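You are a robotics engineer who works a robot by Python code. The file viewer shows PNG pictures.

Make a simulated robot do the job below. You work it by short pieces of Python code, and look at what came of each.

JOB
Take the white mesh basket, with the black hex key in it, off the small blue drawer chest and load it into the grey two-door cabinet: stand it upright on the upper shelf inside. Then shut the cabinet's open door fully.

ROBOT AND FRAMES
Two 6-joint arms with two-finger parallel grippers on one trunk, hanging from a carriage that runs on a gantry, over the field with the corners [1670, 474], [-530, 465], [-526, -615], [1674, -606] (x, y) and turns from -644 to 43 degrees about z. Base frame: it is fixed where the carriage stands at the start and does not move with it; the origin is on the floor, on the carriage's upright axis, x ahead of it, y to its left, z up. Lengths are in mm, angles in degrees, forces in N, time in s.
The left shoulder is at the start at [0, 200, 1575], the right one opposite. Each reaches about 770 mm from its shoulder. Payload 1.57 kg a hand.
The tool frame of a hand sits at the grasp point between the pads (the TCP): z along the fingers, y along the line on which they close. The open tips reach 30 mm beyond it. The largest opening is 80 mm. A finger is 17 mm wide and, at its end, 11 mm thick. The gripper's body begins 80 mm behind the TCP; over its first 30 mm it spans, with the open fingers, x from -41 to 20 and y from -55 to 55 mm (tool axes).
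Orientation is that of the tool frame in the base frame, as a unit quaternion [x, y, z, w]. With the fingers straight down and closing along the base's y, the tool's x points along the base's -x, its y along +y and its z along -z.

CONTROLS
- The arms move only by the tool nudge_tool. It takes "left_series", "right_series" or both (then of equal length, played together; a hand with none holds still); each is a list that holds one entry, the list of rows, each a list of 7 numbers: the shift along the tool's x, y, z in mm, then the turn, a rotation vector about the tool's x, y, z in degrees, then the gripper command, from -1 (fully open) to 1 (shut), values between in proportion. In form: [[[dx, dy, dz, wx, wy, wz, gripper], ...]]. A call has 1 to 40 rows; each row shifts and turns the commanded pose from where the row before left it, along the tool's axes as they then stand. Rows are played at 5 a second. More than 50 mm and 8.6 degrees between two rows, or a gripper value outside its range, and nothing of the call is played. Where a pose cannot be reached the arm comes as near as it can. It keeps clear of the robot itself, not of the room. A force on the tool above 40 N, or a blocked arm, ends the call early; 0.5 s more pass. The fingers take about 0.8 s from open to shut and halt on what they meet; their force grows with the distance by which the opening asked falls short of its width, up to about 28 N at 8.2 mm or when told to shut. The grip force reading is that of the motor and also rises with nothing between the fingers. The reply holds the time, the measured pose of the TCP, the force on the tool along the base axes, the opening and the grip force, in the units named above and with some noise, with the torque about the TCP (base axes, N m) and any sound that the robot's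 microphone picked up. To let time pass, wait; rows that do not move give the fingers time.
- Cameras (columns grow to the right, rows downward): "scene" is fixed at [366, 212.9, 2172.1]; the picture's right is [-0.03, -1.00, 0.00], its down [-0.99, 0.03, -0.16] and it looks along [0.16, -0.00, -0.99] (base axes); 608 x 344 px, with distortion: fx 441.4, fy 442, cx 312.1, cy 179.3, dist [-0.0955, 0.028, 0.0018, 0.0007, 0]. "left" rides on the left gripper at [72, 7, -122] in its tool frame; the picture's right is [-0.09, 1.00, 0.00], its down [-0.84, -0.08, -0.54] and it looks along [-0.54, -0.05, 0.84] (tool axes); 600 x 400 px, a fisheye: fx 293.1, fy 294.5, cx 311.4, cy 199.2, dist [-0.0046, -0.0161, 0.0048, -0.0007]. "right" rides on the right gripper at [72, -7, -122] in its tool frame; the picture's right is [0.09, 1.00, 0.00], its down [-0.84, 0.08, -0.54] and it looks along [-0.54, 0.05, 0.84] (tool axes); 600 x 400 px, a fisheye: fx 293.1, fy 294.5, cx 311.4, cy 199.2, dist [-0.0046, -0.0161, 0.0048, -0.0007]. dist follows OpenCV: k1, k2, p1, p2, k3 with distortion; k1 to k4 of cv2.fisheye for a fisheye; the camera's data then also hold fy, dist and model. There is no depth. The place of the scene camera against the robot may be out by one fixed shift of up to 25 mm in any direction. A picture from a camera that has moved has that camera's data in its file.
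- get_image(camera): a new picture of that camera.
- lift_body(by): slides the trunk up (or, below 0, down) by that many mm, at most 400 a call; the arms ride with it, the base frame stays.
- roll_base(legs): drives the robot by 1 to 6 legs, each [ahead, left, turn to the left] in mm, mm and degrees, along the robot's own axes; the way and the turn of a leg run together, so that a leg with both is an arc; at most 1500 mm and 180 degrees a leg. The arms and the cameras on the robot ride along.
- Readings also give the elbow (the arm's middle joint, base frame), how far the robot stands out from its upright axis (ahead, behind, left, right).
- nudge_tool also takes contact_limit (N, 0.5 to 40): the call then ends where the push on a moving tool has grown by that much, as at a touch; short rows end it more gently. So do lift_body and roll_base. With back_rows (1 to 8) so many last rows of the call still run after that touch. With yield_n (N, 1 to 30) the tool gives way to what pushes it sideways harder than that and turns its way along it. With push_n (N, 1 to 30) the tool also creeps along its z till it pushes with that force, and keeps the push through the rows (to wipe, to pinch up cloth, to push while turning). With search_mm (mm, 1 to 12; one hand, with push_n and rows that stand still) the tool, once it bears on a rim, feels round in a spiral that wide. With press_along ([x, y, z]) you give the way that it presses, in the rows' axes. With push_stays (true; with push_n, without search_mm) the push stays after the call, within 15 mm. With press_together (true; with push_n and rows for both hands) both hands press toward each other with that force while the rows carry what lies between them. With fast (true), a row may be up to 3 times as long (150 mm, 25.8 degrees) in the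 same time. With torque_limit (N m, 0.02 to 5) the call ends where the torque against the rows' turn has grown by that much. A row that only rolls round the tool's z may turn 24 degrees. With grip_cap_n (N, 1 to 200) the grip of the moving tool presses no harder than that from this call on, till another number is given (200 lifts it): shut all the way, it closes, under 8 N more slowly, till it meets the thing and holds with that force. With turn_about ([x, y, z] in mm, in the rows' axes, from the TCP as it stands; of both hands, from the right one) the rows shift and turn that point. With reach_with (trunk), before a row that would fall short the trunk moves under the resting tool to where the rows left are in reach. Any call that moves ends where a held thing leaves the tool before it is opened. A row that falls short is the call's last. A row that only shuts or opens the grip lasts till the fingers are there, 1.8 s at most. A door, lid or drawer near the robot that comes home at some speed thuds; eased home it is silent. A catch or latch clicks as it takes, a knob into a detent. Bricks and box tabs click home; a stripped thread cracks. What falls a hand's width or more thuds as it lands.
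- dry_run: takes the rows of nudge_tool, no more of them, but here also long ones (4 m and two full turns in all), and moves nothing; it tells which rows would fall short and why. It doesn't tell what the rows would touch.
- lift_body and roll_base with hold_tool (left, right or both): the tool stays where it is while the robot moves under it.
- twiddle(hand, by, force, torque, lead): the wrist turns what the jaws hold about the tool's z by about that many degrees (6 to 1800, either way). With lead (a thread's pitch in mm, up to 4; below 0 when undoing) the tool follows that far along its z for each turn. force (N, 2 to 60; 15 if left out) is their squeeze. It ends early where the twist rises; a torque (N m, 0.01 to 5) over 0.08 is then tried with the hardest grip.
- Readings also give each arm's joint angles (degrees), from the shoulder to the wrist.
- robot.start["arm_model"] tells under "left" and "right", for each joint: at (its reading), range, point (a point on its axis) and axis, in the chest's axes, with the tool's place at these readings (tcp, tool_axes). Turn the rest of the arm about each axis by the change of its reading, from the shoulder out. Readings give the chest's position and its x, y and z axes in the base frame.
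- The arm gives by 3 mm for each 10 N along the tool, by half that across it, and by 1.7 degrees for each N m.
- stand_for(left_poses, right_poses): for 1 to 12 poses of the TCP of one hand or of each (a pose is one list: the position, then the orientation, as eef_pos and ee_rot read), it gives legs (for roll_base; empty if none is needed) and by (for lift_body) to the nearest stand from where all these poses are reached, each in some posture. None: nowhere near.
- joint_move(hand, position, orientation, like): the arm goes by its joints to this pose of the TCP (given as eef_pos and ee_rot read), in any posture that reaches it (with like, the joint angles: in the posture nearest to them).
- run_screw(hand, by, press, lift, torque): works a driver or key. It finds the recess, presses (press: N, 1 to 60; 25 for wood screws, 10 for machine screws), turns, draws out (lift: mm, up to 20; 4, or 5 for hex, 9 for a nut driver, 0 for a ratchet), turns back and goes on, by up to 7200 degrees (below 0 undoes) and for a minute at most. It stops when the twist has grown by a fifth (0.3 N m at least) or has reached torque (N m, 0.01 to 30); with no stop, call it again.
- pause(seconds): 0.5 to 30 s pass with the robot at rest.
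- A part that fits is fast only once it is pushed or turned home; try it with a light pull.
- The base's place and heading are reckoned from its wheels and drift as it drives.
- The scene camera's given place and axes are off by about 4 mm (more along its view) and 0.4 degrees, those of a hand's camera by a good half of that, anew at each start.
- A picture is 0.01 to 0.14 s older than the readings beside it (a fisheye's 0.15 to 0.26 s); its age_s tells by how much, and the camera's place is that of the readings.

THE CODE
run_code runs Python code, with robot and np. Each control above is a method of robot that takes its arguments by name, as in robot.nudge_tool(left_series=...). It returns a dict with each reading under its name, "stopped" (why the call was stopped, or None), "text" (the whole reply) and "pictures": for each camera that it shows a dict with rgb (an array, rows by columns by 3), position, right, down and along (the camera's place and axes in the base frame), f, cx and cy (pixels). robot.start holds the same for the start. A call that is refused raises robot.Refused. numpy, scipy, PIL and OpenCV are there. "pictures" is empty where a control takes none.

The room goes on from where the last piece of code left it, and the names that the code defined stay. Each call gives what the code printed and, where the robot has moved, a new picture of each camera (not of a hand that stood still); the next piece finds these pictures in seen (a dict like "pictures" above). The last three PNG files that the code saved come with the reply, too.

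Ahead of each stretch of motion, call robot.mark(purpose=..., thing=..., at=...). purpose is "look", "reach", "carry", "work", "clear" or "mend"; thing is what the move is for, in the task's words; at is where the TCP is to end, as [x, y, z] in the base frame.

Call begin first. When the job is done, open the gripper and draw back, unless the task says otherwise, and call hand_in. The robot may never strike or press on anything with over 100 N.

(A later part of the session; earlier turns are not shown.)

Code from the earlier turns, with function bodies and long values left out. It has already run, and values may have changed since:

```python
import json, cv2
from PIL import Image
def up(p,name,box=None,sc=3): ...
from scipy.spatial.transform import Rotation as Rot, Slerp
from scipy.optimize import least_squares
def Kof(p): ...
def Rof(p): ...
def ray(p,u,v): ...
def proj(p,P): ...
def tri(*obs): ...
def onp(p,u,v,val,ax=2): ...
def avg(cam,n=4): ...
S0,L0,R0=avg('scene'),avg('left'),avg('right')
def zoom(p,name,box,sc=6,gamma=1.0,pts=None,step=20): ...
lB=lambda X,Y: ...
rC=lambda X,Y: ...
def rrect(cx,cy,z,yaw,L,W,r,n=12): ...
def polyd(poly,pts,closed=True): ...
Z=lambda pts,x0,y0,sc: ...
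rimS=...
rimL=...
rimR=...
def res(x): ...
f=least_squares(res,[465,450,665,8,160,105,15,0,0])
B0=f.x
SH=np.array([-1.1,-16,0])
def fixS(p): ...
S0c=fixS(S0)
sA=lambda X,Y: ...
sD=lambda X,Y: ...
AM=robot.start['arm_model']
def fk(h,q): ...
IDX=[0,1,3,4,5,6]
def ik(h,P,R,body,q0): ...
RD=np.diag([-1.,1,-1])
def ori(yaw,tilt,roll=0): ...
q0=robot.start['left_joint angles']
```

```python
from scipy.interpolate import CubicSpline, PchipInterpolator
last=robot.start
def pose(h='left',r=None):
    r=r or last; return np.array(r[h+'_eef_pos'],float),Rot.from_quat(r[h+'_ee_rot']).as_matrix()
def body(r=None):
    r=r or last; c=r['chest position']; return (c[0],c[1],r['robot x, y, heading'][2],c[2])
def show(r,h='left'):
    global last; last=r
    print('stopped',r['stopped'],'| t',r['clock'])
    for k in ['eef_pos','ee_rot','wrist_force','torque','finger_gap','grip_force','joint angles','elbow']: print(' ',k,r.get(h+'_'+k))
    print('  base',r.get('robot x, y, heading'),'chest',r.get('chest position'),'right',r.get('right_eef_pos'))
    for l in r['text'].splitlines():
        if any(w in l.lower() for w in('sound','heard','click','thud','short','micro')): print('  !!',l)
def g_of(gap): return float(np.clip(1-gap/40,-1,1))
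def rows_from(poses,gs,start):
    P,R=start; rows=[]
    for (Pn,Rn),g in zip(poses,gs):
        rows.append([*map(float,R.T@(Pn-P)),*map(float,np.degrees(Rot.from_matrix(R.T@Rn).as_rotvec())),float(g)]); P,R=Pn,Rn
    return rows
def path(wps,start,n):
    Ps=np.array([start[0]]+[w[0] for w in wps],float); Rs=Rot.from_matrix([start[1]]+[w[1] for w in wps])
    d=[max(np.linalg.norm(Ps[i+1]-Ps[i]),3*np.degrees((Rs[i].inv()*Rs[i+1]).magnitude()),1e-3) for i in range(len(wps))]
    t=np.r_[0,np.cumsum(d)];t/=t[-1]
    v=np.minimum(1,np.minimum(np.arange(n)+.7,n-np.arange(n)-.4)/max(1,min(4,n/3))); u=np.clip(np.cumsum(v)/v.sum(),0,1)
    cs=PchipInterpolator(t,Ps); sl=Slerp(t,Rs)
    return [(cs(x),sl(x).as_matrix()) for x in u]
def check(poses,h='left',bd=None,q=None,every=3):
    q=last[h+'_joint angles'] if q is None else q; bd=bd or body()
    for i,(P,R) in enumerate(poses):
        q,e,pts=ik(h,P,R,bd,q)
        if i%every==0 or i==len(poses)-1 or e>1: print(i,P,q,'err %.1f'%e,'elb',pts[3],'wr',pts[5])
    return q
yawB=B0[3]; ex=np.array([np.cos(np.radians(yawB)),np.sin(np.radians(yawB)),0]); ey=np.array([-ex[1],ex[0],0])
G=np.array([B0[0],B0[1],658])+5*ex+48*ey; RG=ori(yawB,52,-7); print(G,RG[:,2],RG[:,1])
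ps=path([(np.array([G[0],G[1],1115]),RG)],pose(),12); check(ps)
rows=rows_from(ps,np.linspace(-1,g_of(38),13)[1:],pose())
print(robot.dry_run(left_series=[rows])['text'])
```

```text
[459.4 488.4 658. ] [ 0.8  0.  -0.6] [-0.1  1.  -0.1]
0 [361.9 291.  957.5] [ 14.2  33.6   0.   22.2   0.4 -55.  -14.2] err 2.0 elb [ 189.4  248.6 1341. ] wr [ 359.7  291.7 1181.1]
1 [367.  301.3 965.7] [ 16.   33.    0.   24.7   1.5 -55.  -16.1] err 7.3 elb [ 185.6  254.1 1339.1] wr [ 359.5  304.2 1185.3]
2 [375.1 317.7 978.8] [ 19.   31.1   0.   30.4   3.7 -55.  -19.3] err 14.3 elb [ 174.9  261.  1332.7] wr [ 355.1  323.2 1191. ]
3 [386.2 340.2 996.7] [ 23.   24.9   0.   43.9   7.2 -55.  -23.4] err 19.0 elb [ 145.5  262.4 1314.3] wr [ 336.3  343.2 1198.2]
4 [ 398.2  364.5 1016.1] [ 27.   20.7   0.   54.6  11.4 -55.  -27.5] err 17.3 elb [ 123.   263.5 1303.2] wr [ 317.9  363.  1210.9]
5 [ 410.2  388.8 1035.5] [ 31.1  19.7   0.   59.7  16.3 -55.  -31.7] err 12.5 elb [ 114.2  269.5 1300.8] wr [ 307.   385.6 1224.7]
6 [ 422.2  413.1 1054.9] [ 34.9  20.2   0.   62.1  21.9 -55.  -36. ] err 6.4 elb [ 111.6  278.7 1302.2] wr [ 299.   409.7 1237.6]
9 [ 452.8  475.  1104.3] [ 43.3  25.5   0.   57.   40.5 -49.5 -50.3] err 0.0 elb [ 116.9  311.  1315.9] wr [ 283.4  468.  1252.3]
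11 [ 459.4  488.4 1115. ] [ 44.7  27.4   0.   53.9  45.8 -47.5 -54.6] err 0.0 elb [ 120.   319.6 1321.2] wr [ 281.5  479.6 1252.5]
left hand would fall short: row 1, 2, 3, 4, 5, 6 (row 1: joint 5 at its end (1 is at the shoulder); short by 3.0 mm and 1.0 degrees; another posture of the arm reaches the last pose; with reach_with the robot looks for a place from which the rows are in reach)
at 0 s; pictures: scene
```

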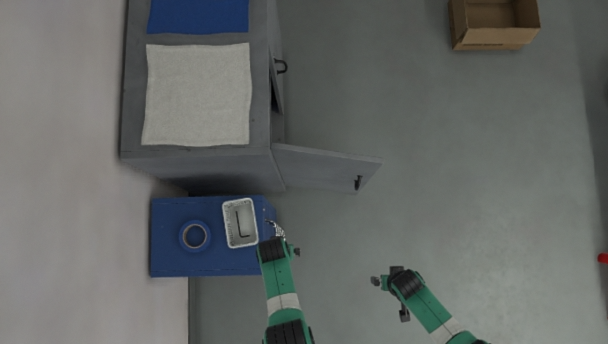

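```python
def ease(n):
    v=np.minimum(1,np.minimum(np.arange(n)+.7,n-np.arange(n)-.4)/max(1,min(4,n/3))); return np.clip(np.cumsum(v)/v.sum(),0,1)
def jpath(P,R,n,h='left'):
    bd=body(); P0,R0_=pose(h); qa,_,_=ik(h,P0,R0_,bd,last[h+'_joint angles']); qb,e,_=ik(h,P,R,bd,qa); assert e<1,(e,qb)
    Rb=Rot.from_euler('z',bd[2],degrees=True).as_matrix(); o=np.array([bd[0],bd[1],bd[3]]); out=[]
    for u in ease(n):
        p,Rq,_=fk(h,qa+(qb-qa)*u); out.append((Rb@p+o,Rot.from_matrix(Rb@Rq).as_matrix()))
    return out
ps=jpath(np.array([G[0],G[1],1105]),RG,11)
rows=rows_from(ps,np.linspace(-1,g_of(38),12)[1:],pose())
d=robot.dry_run(left_series=[rows])['text']; print(d)
if 'fall short' not in d:
    robot.mark(purpose='reach',thing='white mesh basket',at=G.tolist())
    show(robot.nudge_tool(left_series=[rows]))
    if last['stopped'] is None:
        show(robot.lift_body(by=float(750-last['left_eef_pos'][2])))
        L1=avg('left',3)
        zoom(L1,'a.png',(0,0,600,400),2.5,pts=proj(L1,rrect(*B0[:7]))[::3],step=50)
```

```text
every row is in reach
stopped None | t 2.8
  eef_pos [458.0, 488.8, 1102.8]
  ee_rot [-0.09, 0.894, -0.025, 0.439]
  wrist_force [0.0, 0.1, 0.3]
  torque [0.04, -0.01, 0.01]
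  finger_gap 38.1
  grip_force 0.1
  joint angles [45.0, 28.4, 0.0, 49.5, 48.2, -45.7, -58.2]
  elbow [125.5, 324.5, 1325.1]
  base [-1.4, -0.8, -0.0] chest [0.0, 1.2, 1574.8] right [275.1, -17.4, 925.3]
stopped None | t 7.7
  eef_pos [457.3, 487.8, 752.3]
  ee_rot [-0.09, 0.894, -0.025, 0.439]
  wrist_force [0.4, 0.5, 0.1]
  torque [0.02, 0.01, 0.03]
  finger_gap 38.1
  grip_force 0.0
  joint angles [45.0, 28.4, 0.0, 49.6, 48.0, -45.8, -58.1]
  elbow [125.7, 322.0, 974.2]
  base [-1.4, -0.8, -0.0] chest [0.1, -0.4, 1222.0] right [275.0, -18.9, 573.2]
at 8 s; pictures: scene, right, left, a.png
```

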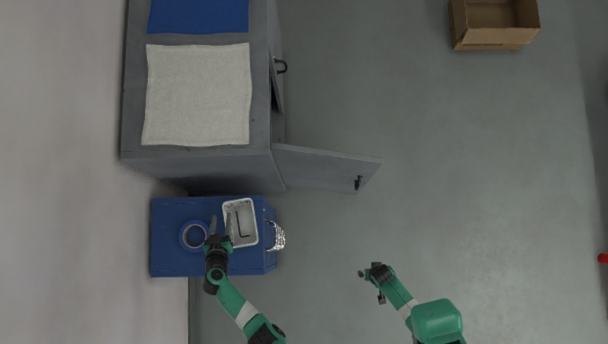

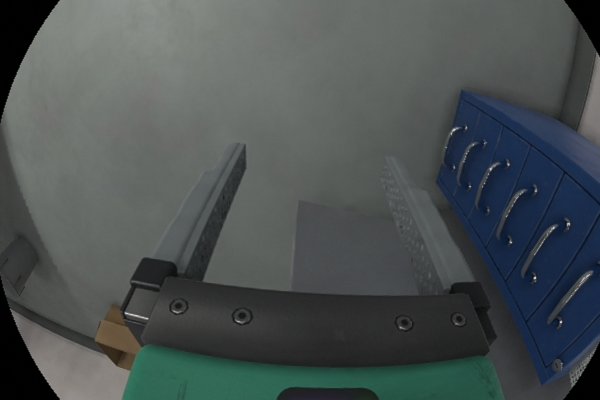

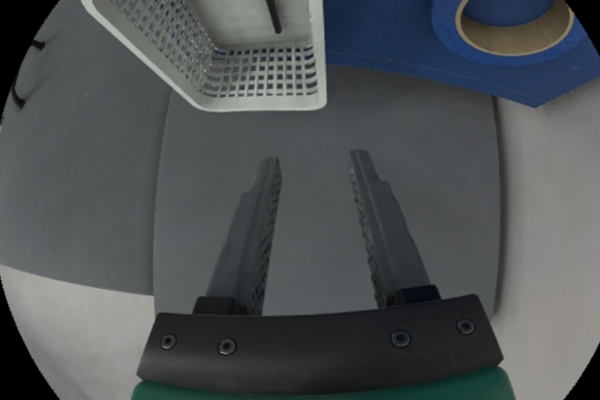

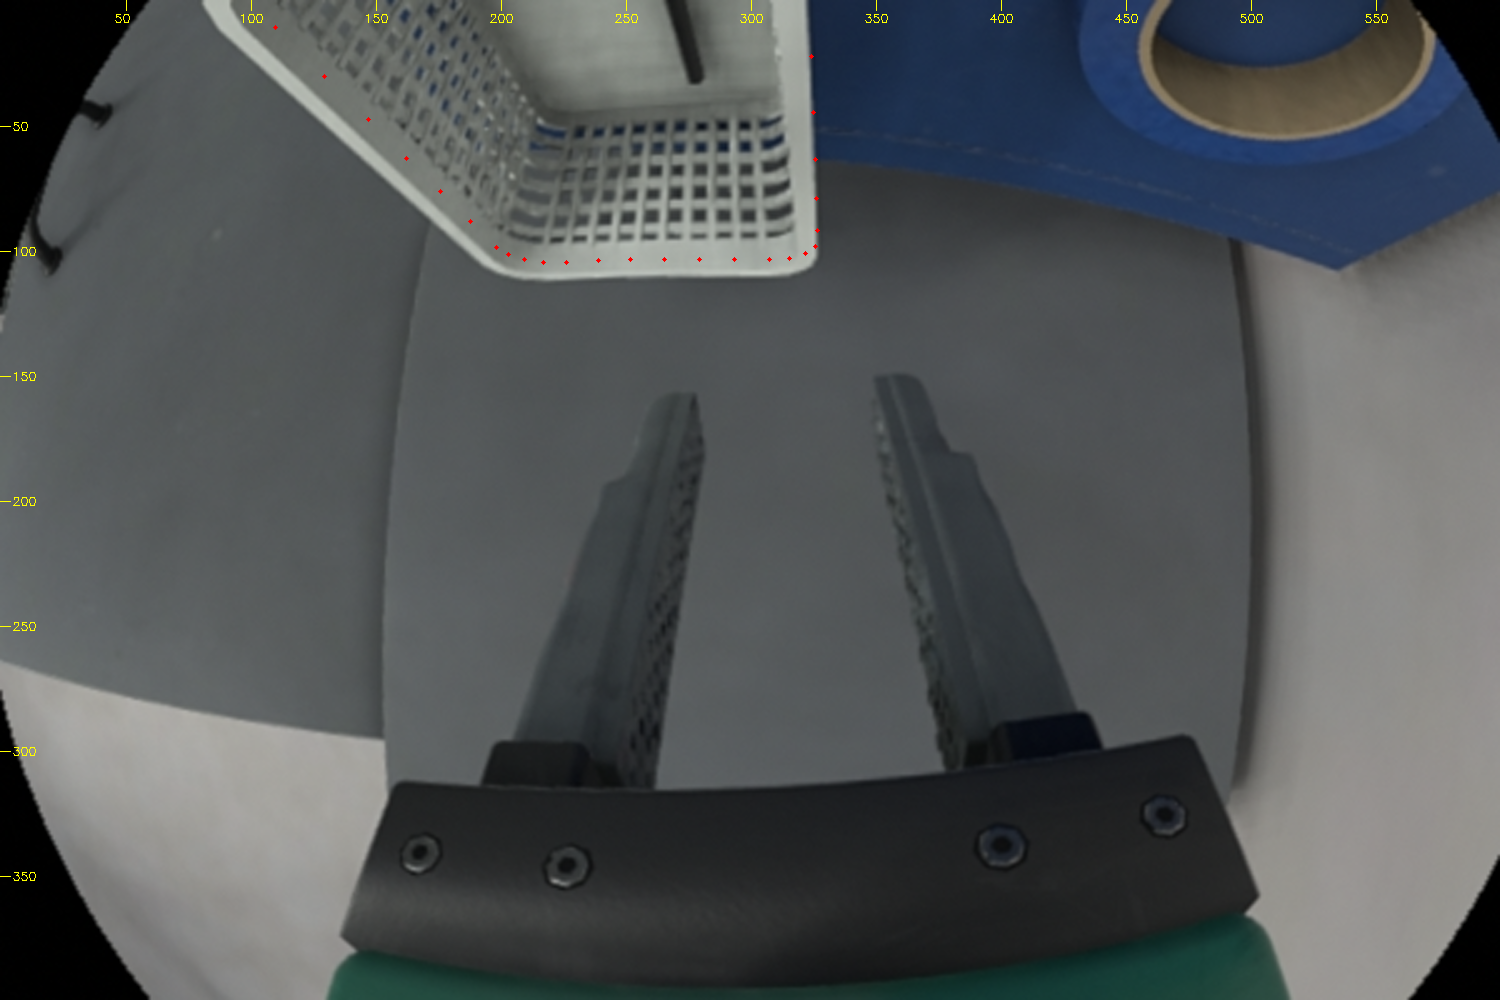

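```python
rimL1=Z([(250,48),(330,120),(410,190),(480,252),(520,274),(600,275),(700,273),(780,272),(811,255),(810,190),(806,100),(802,20)],0,0,2.5)
def res(x):
    P=rrect(*x[:7]); Sx=dict(S0); Sx['position']=S0['position']+np.array([x[7],x[8],0])
    return np.r_[polyd(proj(L0,P),rimL),polyd(proj(R0,P),rimR),polyd(proj(Sx,P),rimS),polyd(proj(L1,P),rimL1)]
f=least_squares(res,B0); print(f.x,np.abs(f.fun).max()); B1=f.x
print('key end',tri((L0,*Z([(547,700)],350,70,8)[0]),(L1,*Z([(696,80)],0,0,2.5)[0])))
print('chest bf',tri(lB(1343,432),(L1,*Z([(1338,270)],0,0,2.5)[0])))
P,R=pose()
tips=np.array([P+R@np.array(v) for v in[(8.5,19,30),(8.5,-19,30),(-8.5,19,30),(-8.5,-19,30),(8.5,19,-30),(8.5,-19,-30),(0,0,0)]])
zoom(L1,'a.png',(180,0,420,260),5,pts=np.vstack([proj(L1,rrect(*B1[:7]))[::3],proj(L1,tips)]))
```

```text
[459.9 437.9 680.1   8.4 157.1 103.9  18.   -2.1 -17.4] 1.816633553890986
key end (array([505.2, 459.6, 626.8]), array([0.1, 0.1]))
chest bf (array([554.8, 765.2, 620.2]), array([0.4, 0.4]))
at 8 s; pictures: a.png
```

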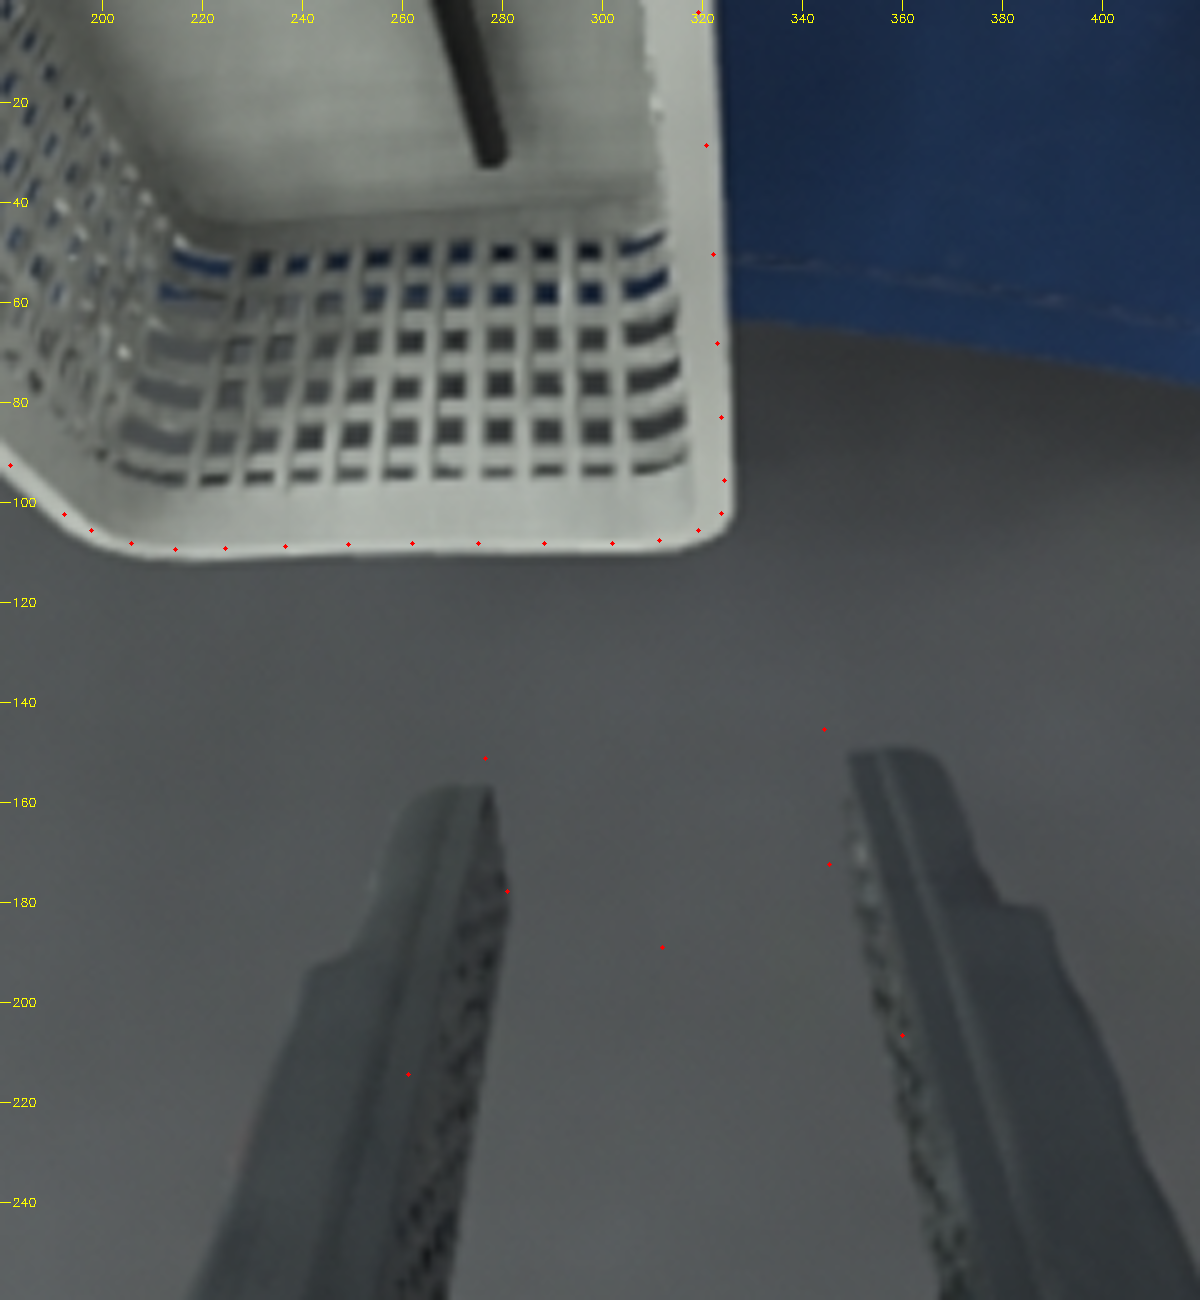

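```python
robot.mark(purpose='reach',thing='white mesh basket',at=[457.5,488,660])
show(robot.lift_body(by=-92.0))
La=last['pictures'].get('left') or avg('left',1)
if last['stopped'] is None and np.linalg.norm(last['left_wrist_force'])<3:
    show(robot.nudge_tool(left_series=[[[0,0,0,0,0,0,1]]]))
L2=avg('left',3)
zoom(La,'a.png',(0,0,600,400),2,step=50)
zoom(L2,'b.png',(0,0,600,400),2,step=50)
```

```text
stopped None | t 9.4
  eef_pos [458.9, 487.2, 661.0]
  ee_rot [-0.09, 0.894, -0.025, 0.439]
  wrist_force [0.9, 0.2, -0.2]
  torque [0.05, 0.0, 0.04]
  finger_gap 38.1
  grip_force 0.1
  joint angles [44.9, 28.2, 0.0, 50.0, 47.9, -45.9, -57.9]
  elbow [122.7, 321.0, 879.1]
  base [-1.4, -0.8, -0.0] chest [-0.7, 0.1, 1130.0] right [275.2, -18.3, 481.8]
stopped None | t 10.4
  eef_pos [457.3, 487.1, 659.6]
  ee_rot [-0.09, 0.893, -0.025, 0.44]
  wrist_force [0.1, -0.5, -0.2]
  torque [-0.07, -0.01, 0.0]
  finger_gap 2.3
  grip_force 28.1
  joint angles [45.0, 28.5, 0.0, 49.3, 48.2, -45.7, -58.2]
  elbow [121.3, 324.3, 881.5]
  base [-1.4, -0.8, -0.0] chest [-1.1, -0.1, 1130.0] right [274.5, -19.3, 480.5]
at 10 s; pictures: scene, right, left, a.png, b.png
```

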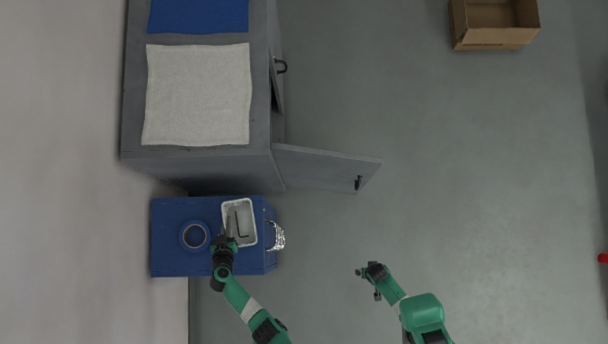

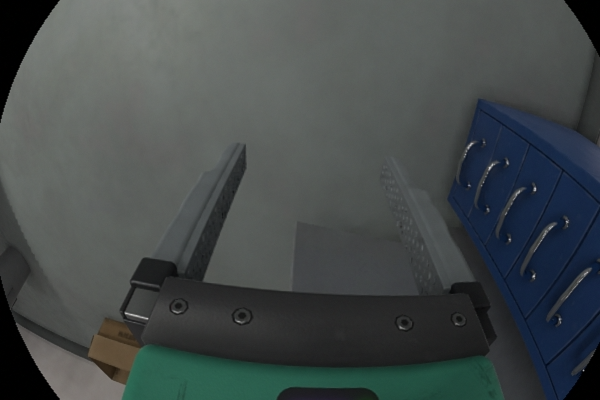

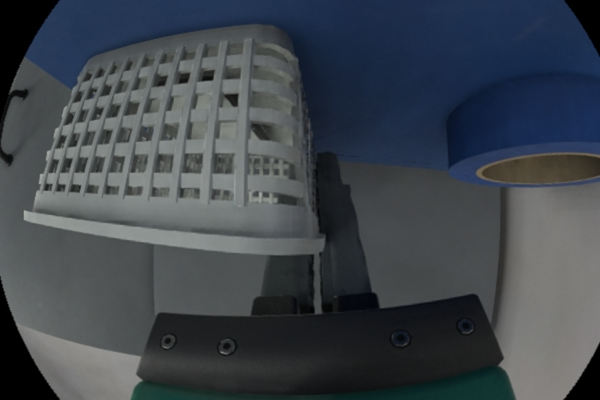

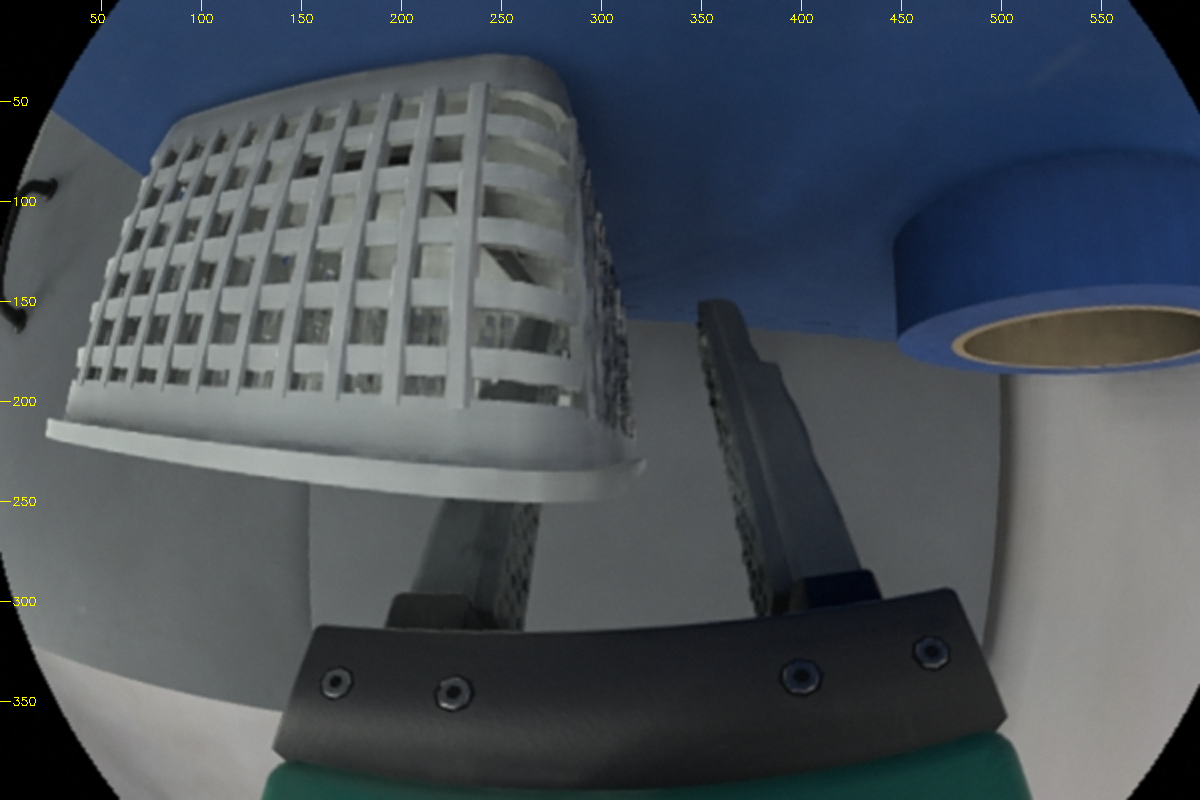

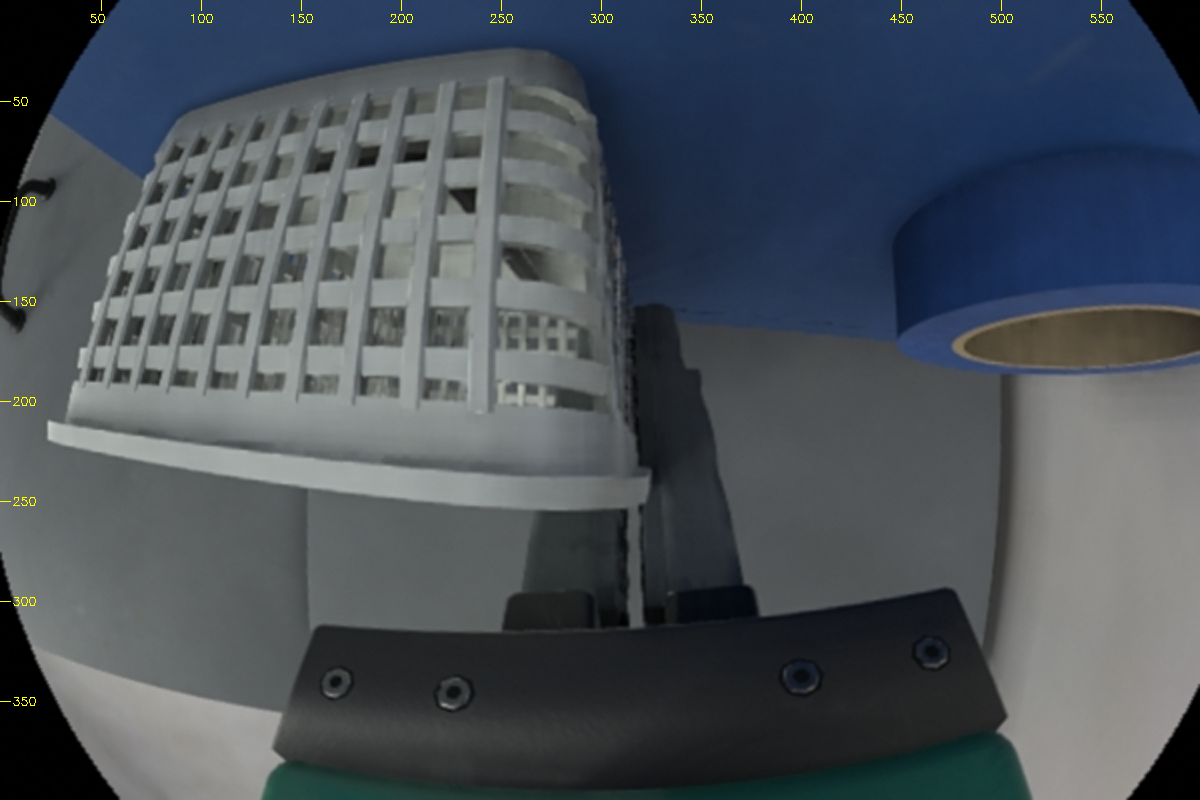

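```python
GP,GR=pose()
robot.mark(purpose='carry',thing='white mesh basket',at=[457,487,1025])
show(robot.lift_body(by=50.0))
L3=avg('left',3)
zoom(L3,'a.png',(0,0,600,400),2,step=50)
```

```text
stopped None | t 11.6
  eef_pos [457.6, 486.4, 708.8]
  ee_rot [-0.091, 0.894, -0.024, 0.438]
  wrist_force [0.1, 0.0, -0.7]
  torque [0.0, -0.03, 0.03]
  finger_gap 2.2
  grip_force 28.3
  joint angles [44.9, 28.3, 0.0, 49.6, 48.1, -45.6, -58.2]
  elbow [124.3, 322.7, 928.5]
  base [-1.4, -0.8, -0.0] chest [1.1, 0.2, 1180.0] right [273.8, -18.9, 529.6]
at 12 s; pictures: scene, right, left, a.png
```

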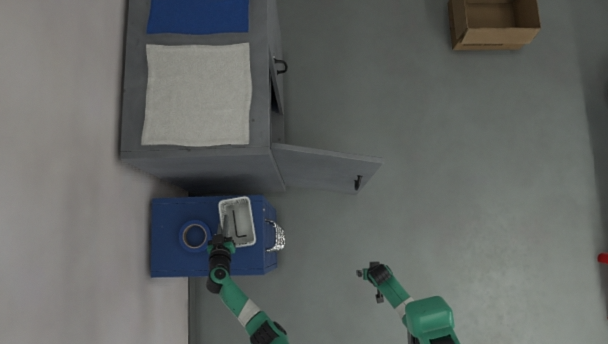

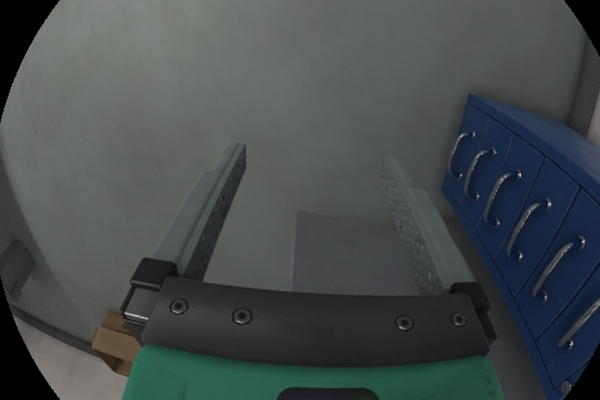

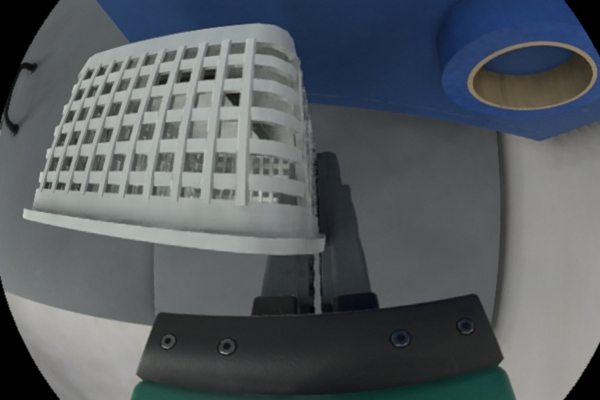

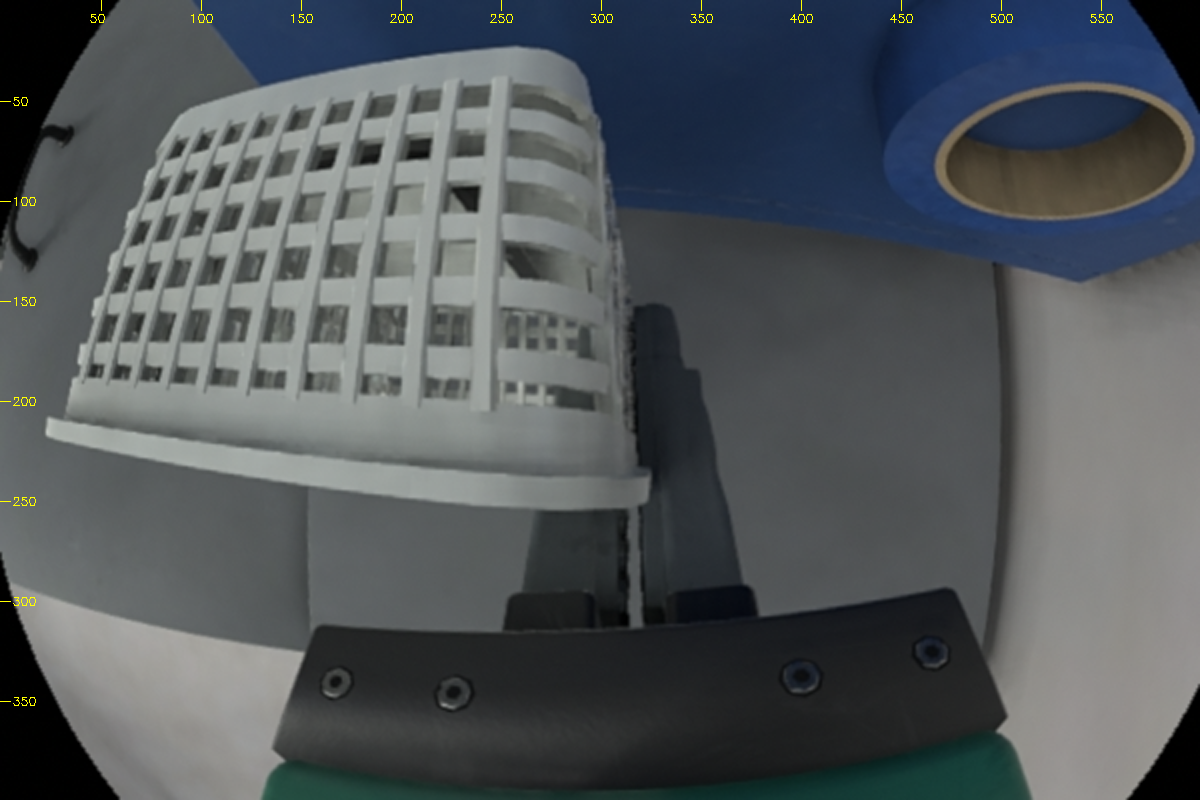

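```python
def leg_to(x,y,hd):
    x0,y0,h0=last['robot x, y, heading']; th=np.radians(hd-h0); a=-(np.radians(h0)+th/2)
    d=np.array([x-x0,y-y0])/np.sinc(th/2/np.pi)
    return [float(np.cos(a)*d[0]-np.sin(a)*d[1]),float(np.sin(a)*d[0]+np.cos(a)*d[1]),float(hd-h0)]
robot.mark(purpose='carry',thing='white mesh basket',at=[864,130,1005])
show(robot.lift_body(by=296.0))
if last['stopped'] is None:
    lg=leg_to(850,-535,42); print(lg)
    show(robot.roll_base(legs=[lg]))
L4=avg('left',4);R4=avg('right',4);S4=fixS(avg('scene',2))
zoom(L4,'a.png',(0,0,600,400),2.5,0.6,step=50)
zoom(R4,'b.png',(350,120,600,400),4,0.6)
```

```text
stopped None | t 15.6
  eef_pos [456.7, 485.9, 1004.8]
  ee_rot [-0.09, 0.894, -0.024, 0.439]
  wrist_force [-0.5, 0.5, -1.2]
  torque [-0.01, 0.02, 0.0]
  finger_gap 2.2
  grip_force 27.0
  joint angles [44.9, 28.3, 0.0, 49.6, 48.1, -45.6, -58.2]
  elbow [121.5, 324.7, 1225.6]
  base [-1.4, -0.8, -0.0] chest [-0.4, 0.2, 1476.4] right [274.5, -17.6, 826.6]
[617.1349744044027, -822.1165772741222, 42.0]
stopped None | t 21.0
  eef_pos [851.3, 130.5, 1005.4]
  ee_rot [-0.404, 0.802, 0.135, 0.419]
  wrist_force [0.0, 0.8, 0.0]
  torque [0.02, -0.03, -0.03]
  finger_gap 2.2
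  grip_force 28.5
  joint angles [44.9, 28.3, 0.0, 49.7, 48.0, -45.7, -58.1]
  elbow [712.4, -217.4, 1225.2]
  base [836.4, -536.5, 42.1] chest [838.3, -537.5, 1476.4] right [1052.8, -368.1, 826.7]
  !! cut short: leg 1
at 21 s; pictures: scene, right, left, a.png, b.png
```

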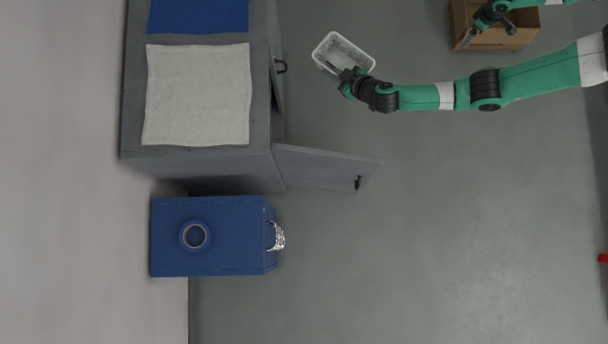

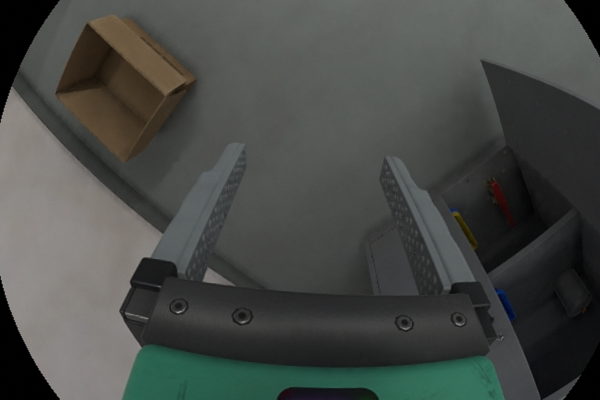

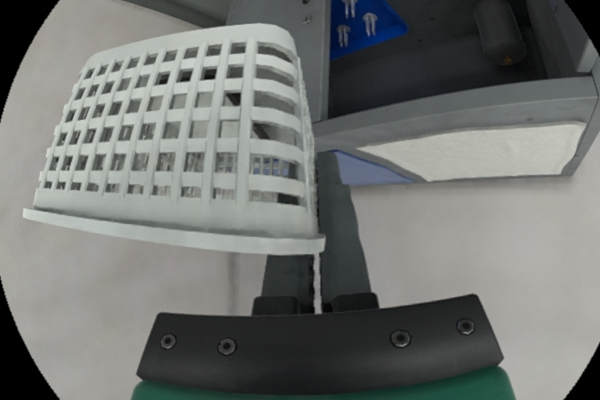

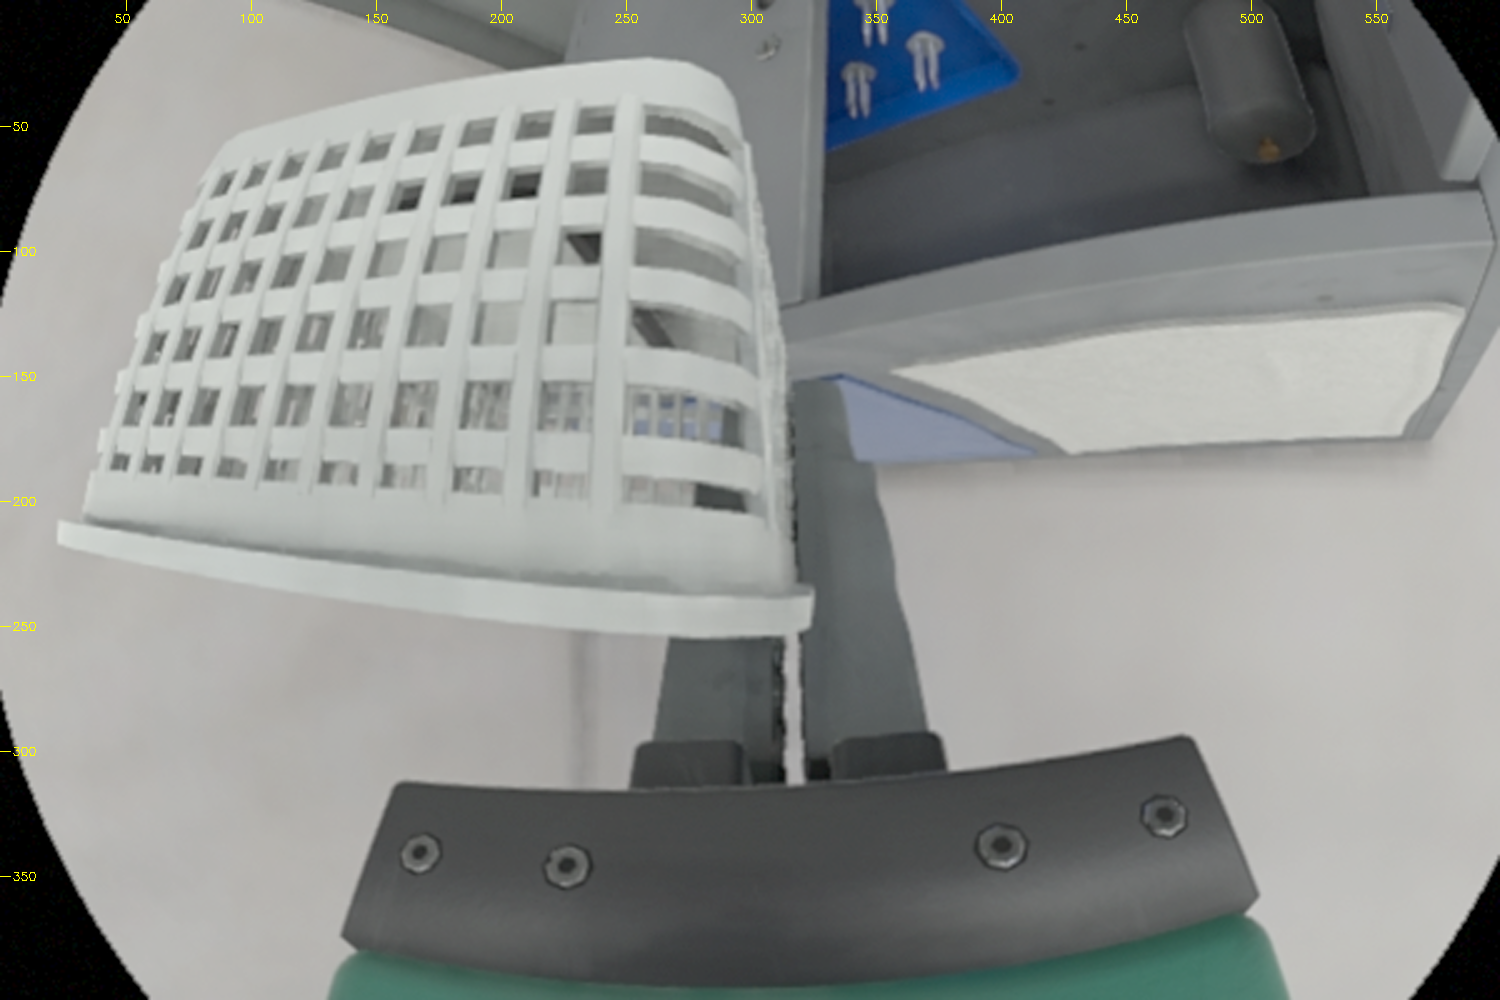

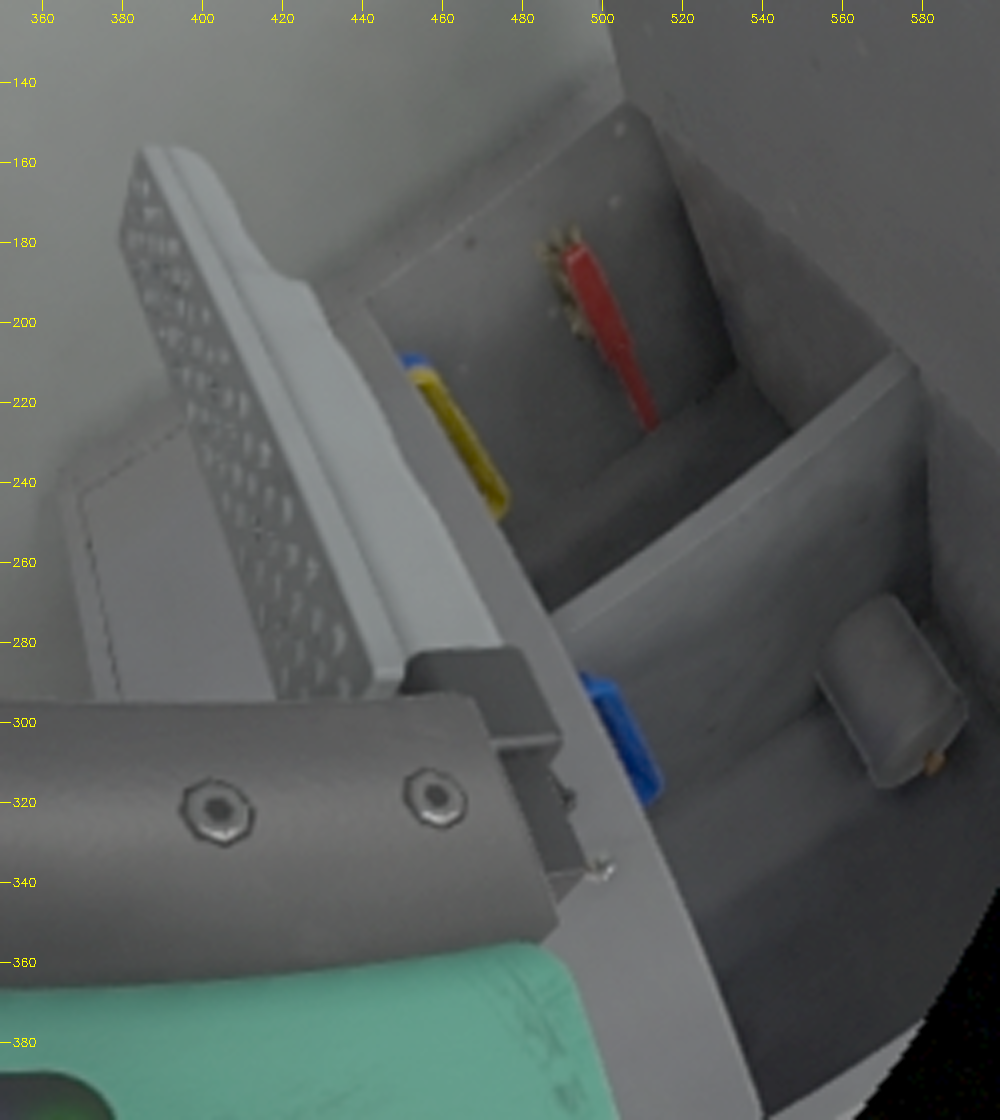

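```python
print(last['text'][-600:])
l4=lambda X,Y:(L4,*Z([(X,Y)],0,0,2.5)[0]); r4=lambda X,Y:(R4,*Z([(X,Y)],350,120,4)[0])
print('valve',tri(l4(1270,152),r4(934,764)))
print('lock',tri(l4(768,47),r4(600,868)))
print('tray corner',tri(l4(1020,72),r4(662,793)))
print('closed door top corner',tri(l4(803,301),r4(762,1115)))
for y in (313,335,345):
    print(y,'shelf front top',onp(*r4(915,372),y,1),onp(*r4(562,636),y,1),'under',onp(*r4(893,352),y,1),onp(*r4(552,614),y,1))
print('floor edge',onp(*r4(625,100),313,1),onp(*r4(365,298),313,1))
print('top lower edge',onp(*l4(1478,190),313,1),onp(*l4(1100,236),313,1),onp(*l4(820,298),313,1),'upper',onp(*l4(1490,240),313,1),onp(*l4(1100,276),313,1))
print('cab top back near', onp(*l4(1430,439),900), tri(l4(1430,439),sA(84,635)))
print('cloth',tri(l4(1466,308),sA(596,575)),tri(l4(890,371),sA(596,171)),tri(l4(1070,454),sA(185,177)))
for z in (470,490,510): print(z,'can base',onp(*r4(855,612),z),'back edge',onp(*r4(720,770),z),onp(*l4(1100,105),z),'tray',onp(*r4(612,682),z+20),onp(*r4(662,793),z+20),onp(*l4(1020,72),z+20),onp(*l4(965,0),z+20))
```

```text
]
left_elbow: [712.4, -217.4, 1225.2]
right_eef_pos: [1052.8, -368.1, 826.7]
right_ee_rot: [-0.359, 0.933, 0.0, 0.001]
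right_wrist_force: [0.3, -0.4, 0.7]
right_torque: [0.01, -0.04, 0.0]
right_finger_gap: 80.2
right_grip_force: 0.1
right_joint angles: [-33.4, 24.1, 0.0, 31.3, 0.0, -55.4, 33.4]
right_elbow: [1007.1, -535.0, 1213.8]
trunk travel left (down, up): [-475.0, 161.0]
robot x, y, heading: [836.4, -536.5, 42.1]
stands out: [488.0, 94.0, 529.0, 287.0]
chest position: [838.3, -537.5, 1476.4]
chest axes: [[0.7422, 0.6701, 0.0], [-0.6701, 0.7422, 0.0], [0.0, -0.0001, 1.0]]
cut short: leg 1
valve (array([765.1, 683.8, 634.4]), array([0.5, 0.5]))
lock (array([1060. ,  317.7,  665.6]), array([1.2, 1.2]))
tray corner (array([1002.3,  624.3,  513.2]), array([1.4, 1.4]))
closed door top corner (array([1023. ,  325.8,  869.6]), array([3.7, 3.7]))
313 shelf front top [692.8 313.  504.3] [1016.2  313.   497.2] under [694.5 313.  478.3] [1015.1  313.   476.7]
335 shelf front top [683.4 335.  490.9] [1016.5  335.   483.7] under [685.2 335.  464.2] [1015.4  335.   462.5]
345 shelf front top [679.2 345.  484.9] [1016.7  345.   477.5] under [680.9 345.  457.8] [1015.5  345.   456.1]
floor edge [687.1 313.   65.9] [1014.1  313.    65.2]
top lower edge [668.5 313.  881.2] [841.7 313.  880.8] [1000.2  313.   880.5] upper [669.4 313.  902.3] [843.5 313.  899.5]
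cab top back near [642.9 763.5 900. ] (array([645.1, 761.6, 901. ]), array([2., 2.]))
cloth (array([675.2, 374. , 908.8]), array([1.8, 1.8])) (array([997. , 374.2, 908.1]), array([0.9, 0.9])) (array([1006.4,  696.8,  909.3]), array([1.5, 1.5]))
470 can base [760.6 643.9 470. ] back edge [939.3 767.4 470. ] [962.2 776.4 470. ] tray [999.7 427.  490. ] [1003.2  682.8  490. ] [1012.2  649.9  490. ] [1003.4  517.1  490. ]
490 can base [770.8 599.3 490. ] back edge [942.  717.7 490. ] [954.6 749.4 490. ] tray [1000.  390.  510.] [1003.3  634.6  510. ] [1002.5  626.6  510. ] [994.1 498.8 510. ]
510 can base [781.  554.8 510. ] back edge [944.8 668.  510. ] [947.1 722.4 510. ] tray [1000.2  353.   530. ] [1003.4  586.5  530. ] [992.8 603.3 530. ] [984.7 480.4 530. ]
at 21 s; pictures: none, as the robot has not moved
```

```python
RP=ori(90,52,-7)
ps=path([(np.array([768,100,968.]),RP)],pose(),9); check(ps)
rows=rows_from(ps,[1]*9,pose())
d=robot.dry_run(left_series=[rows])['text']; print(d)
b=body(); print(ik('left',[768,100,915],RP,b,last['left_joint angles'])[:2])
if 'fall short' not in d:
    robot.mark(purpose='carry',thing='white mesh basket',at=[768,100,568])
    show(robot.nudge_tool(left_series=[rows]))
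    if last['stopped'] is None:
        L5=avg('left',2);S5=fixS(avg('scene',2))
        show(robot.lift_body(by=-400.0))
        L6=avg('left',4);R6=avg('right',4)
        zoom(L6,'a.png',(0,0,600,400),2.5,0.6,step=50)
        zoom(L5,'b.png',(0,0,600,400),2.5,0.6,step=50)
```

```text
0 [ 848.2  129.4 1004. ] [ 44.9  27.1   0.   51.3  47.2 -44.9 -56.5] err 0.0 elb [ 713.2 -222.  1222. ] wr [ 724.8    1.3 1141.8]
3 [815.6 117.4 989.4] [ 43.5  17.8   0.   62.8  33.4 -35.6 -34.5] err 0.0 elb [ 714.1 -265.2 1198.3] wr [ 731.3  -39.3 1127.1]
6 [777.7 103.6 972.4] [ 40.4  12.    0.   67.1   4.5 -26.9   3.3] err 0.0 elb [ 717.1 -294.4 1187.2] wr [ 746.5  -71.8 1109.9]
8 [768. 100. 968.] [ 39.4  11.3   0.   67.   -5.5 -26.1  15.7] err 0.0 elb [ 718.2 -298.3 1186. ] wr [ 751.2  -77.3 1105.5]
every row is in reach
(array([ 39.4,  19. ,   0. ,  40.4, -18.8,  -7.5,  29.4]), np.float64(6.089243629343234e-13))
stopped None | t 23.3
  eef_pos [770.3, 99.6, 969.4]
  ee_rot [0.654, -0.615, -0.271, -0.347]
  wrist_force [-0.3, -0.7, -0.6]
  torque [0.01, 0.02, 0.06]
  finger_gap 2.2
  grip_force 28.0
  joint angles [38.9, 11.4, 0.0, 67.1, -6.6, -26.4, 16.9]
  elbow [718.7, -302.4, 1186.0]
  base [836.6, -536.5, 42.1] chest [838.6, -537.6, 1476.4] right [1053.1, -368.3, 826.7]
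stopped None | t 28.6
  eef_pos [770.2, 99.3, 569.2]
  ee_rot [0.654, -0.615, -0.271, -0.347]
  wrist_force [-0.3, 0.5, -0.6]
  torque [0.01, 0.02, -0.01]
  finger_gap 2.2
  grip_force 27.8
  joint angles [39.0, 11.3, 0.0, 67.4, -6.4, -26.7, 16.7]
  elbow [718.8, -298.8, 786.4]
  base [836.7, -536.5, 42.1] chest [837.6, -538.2, 1075.7] right [1053.6, -366.7, 427.5]
at 29 s; pictures: scene, right, left, a.png, b.png
```

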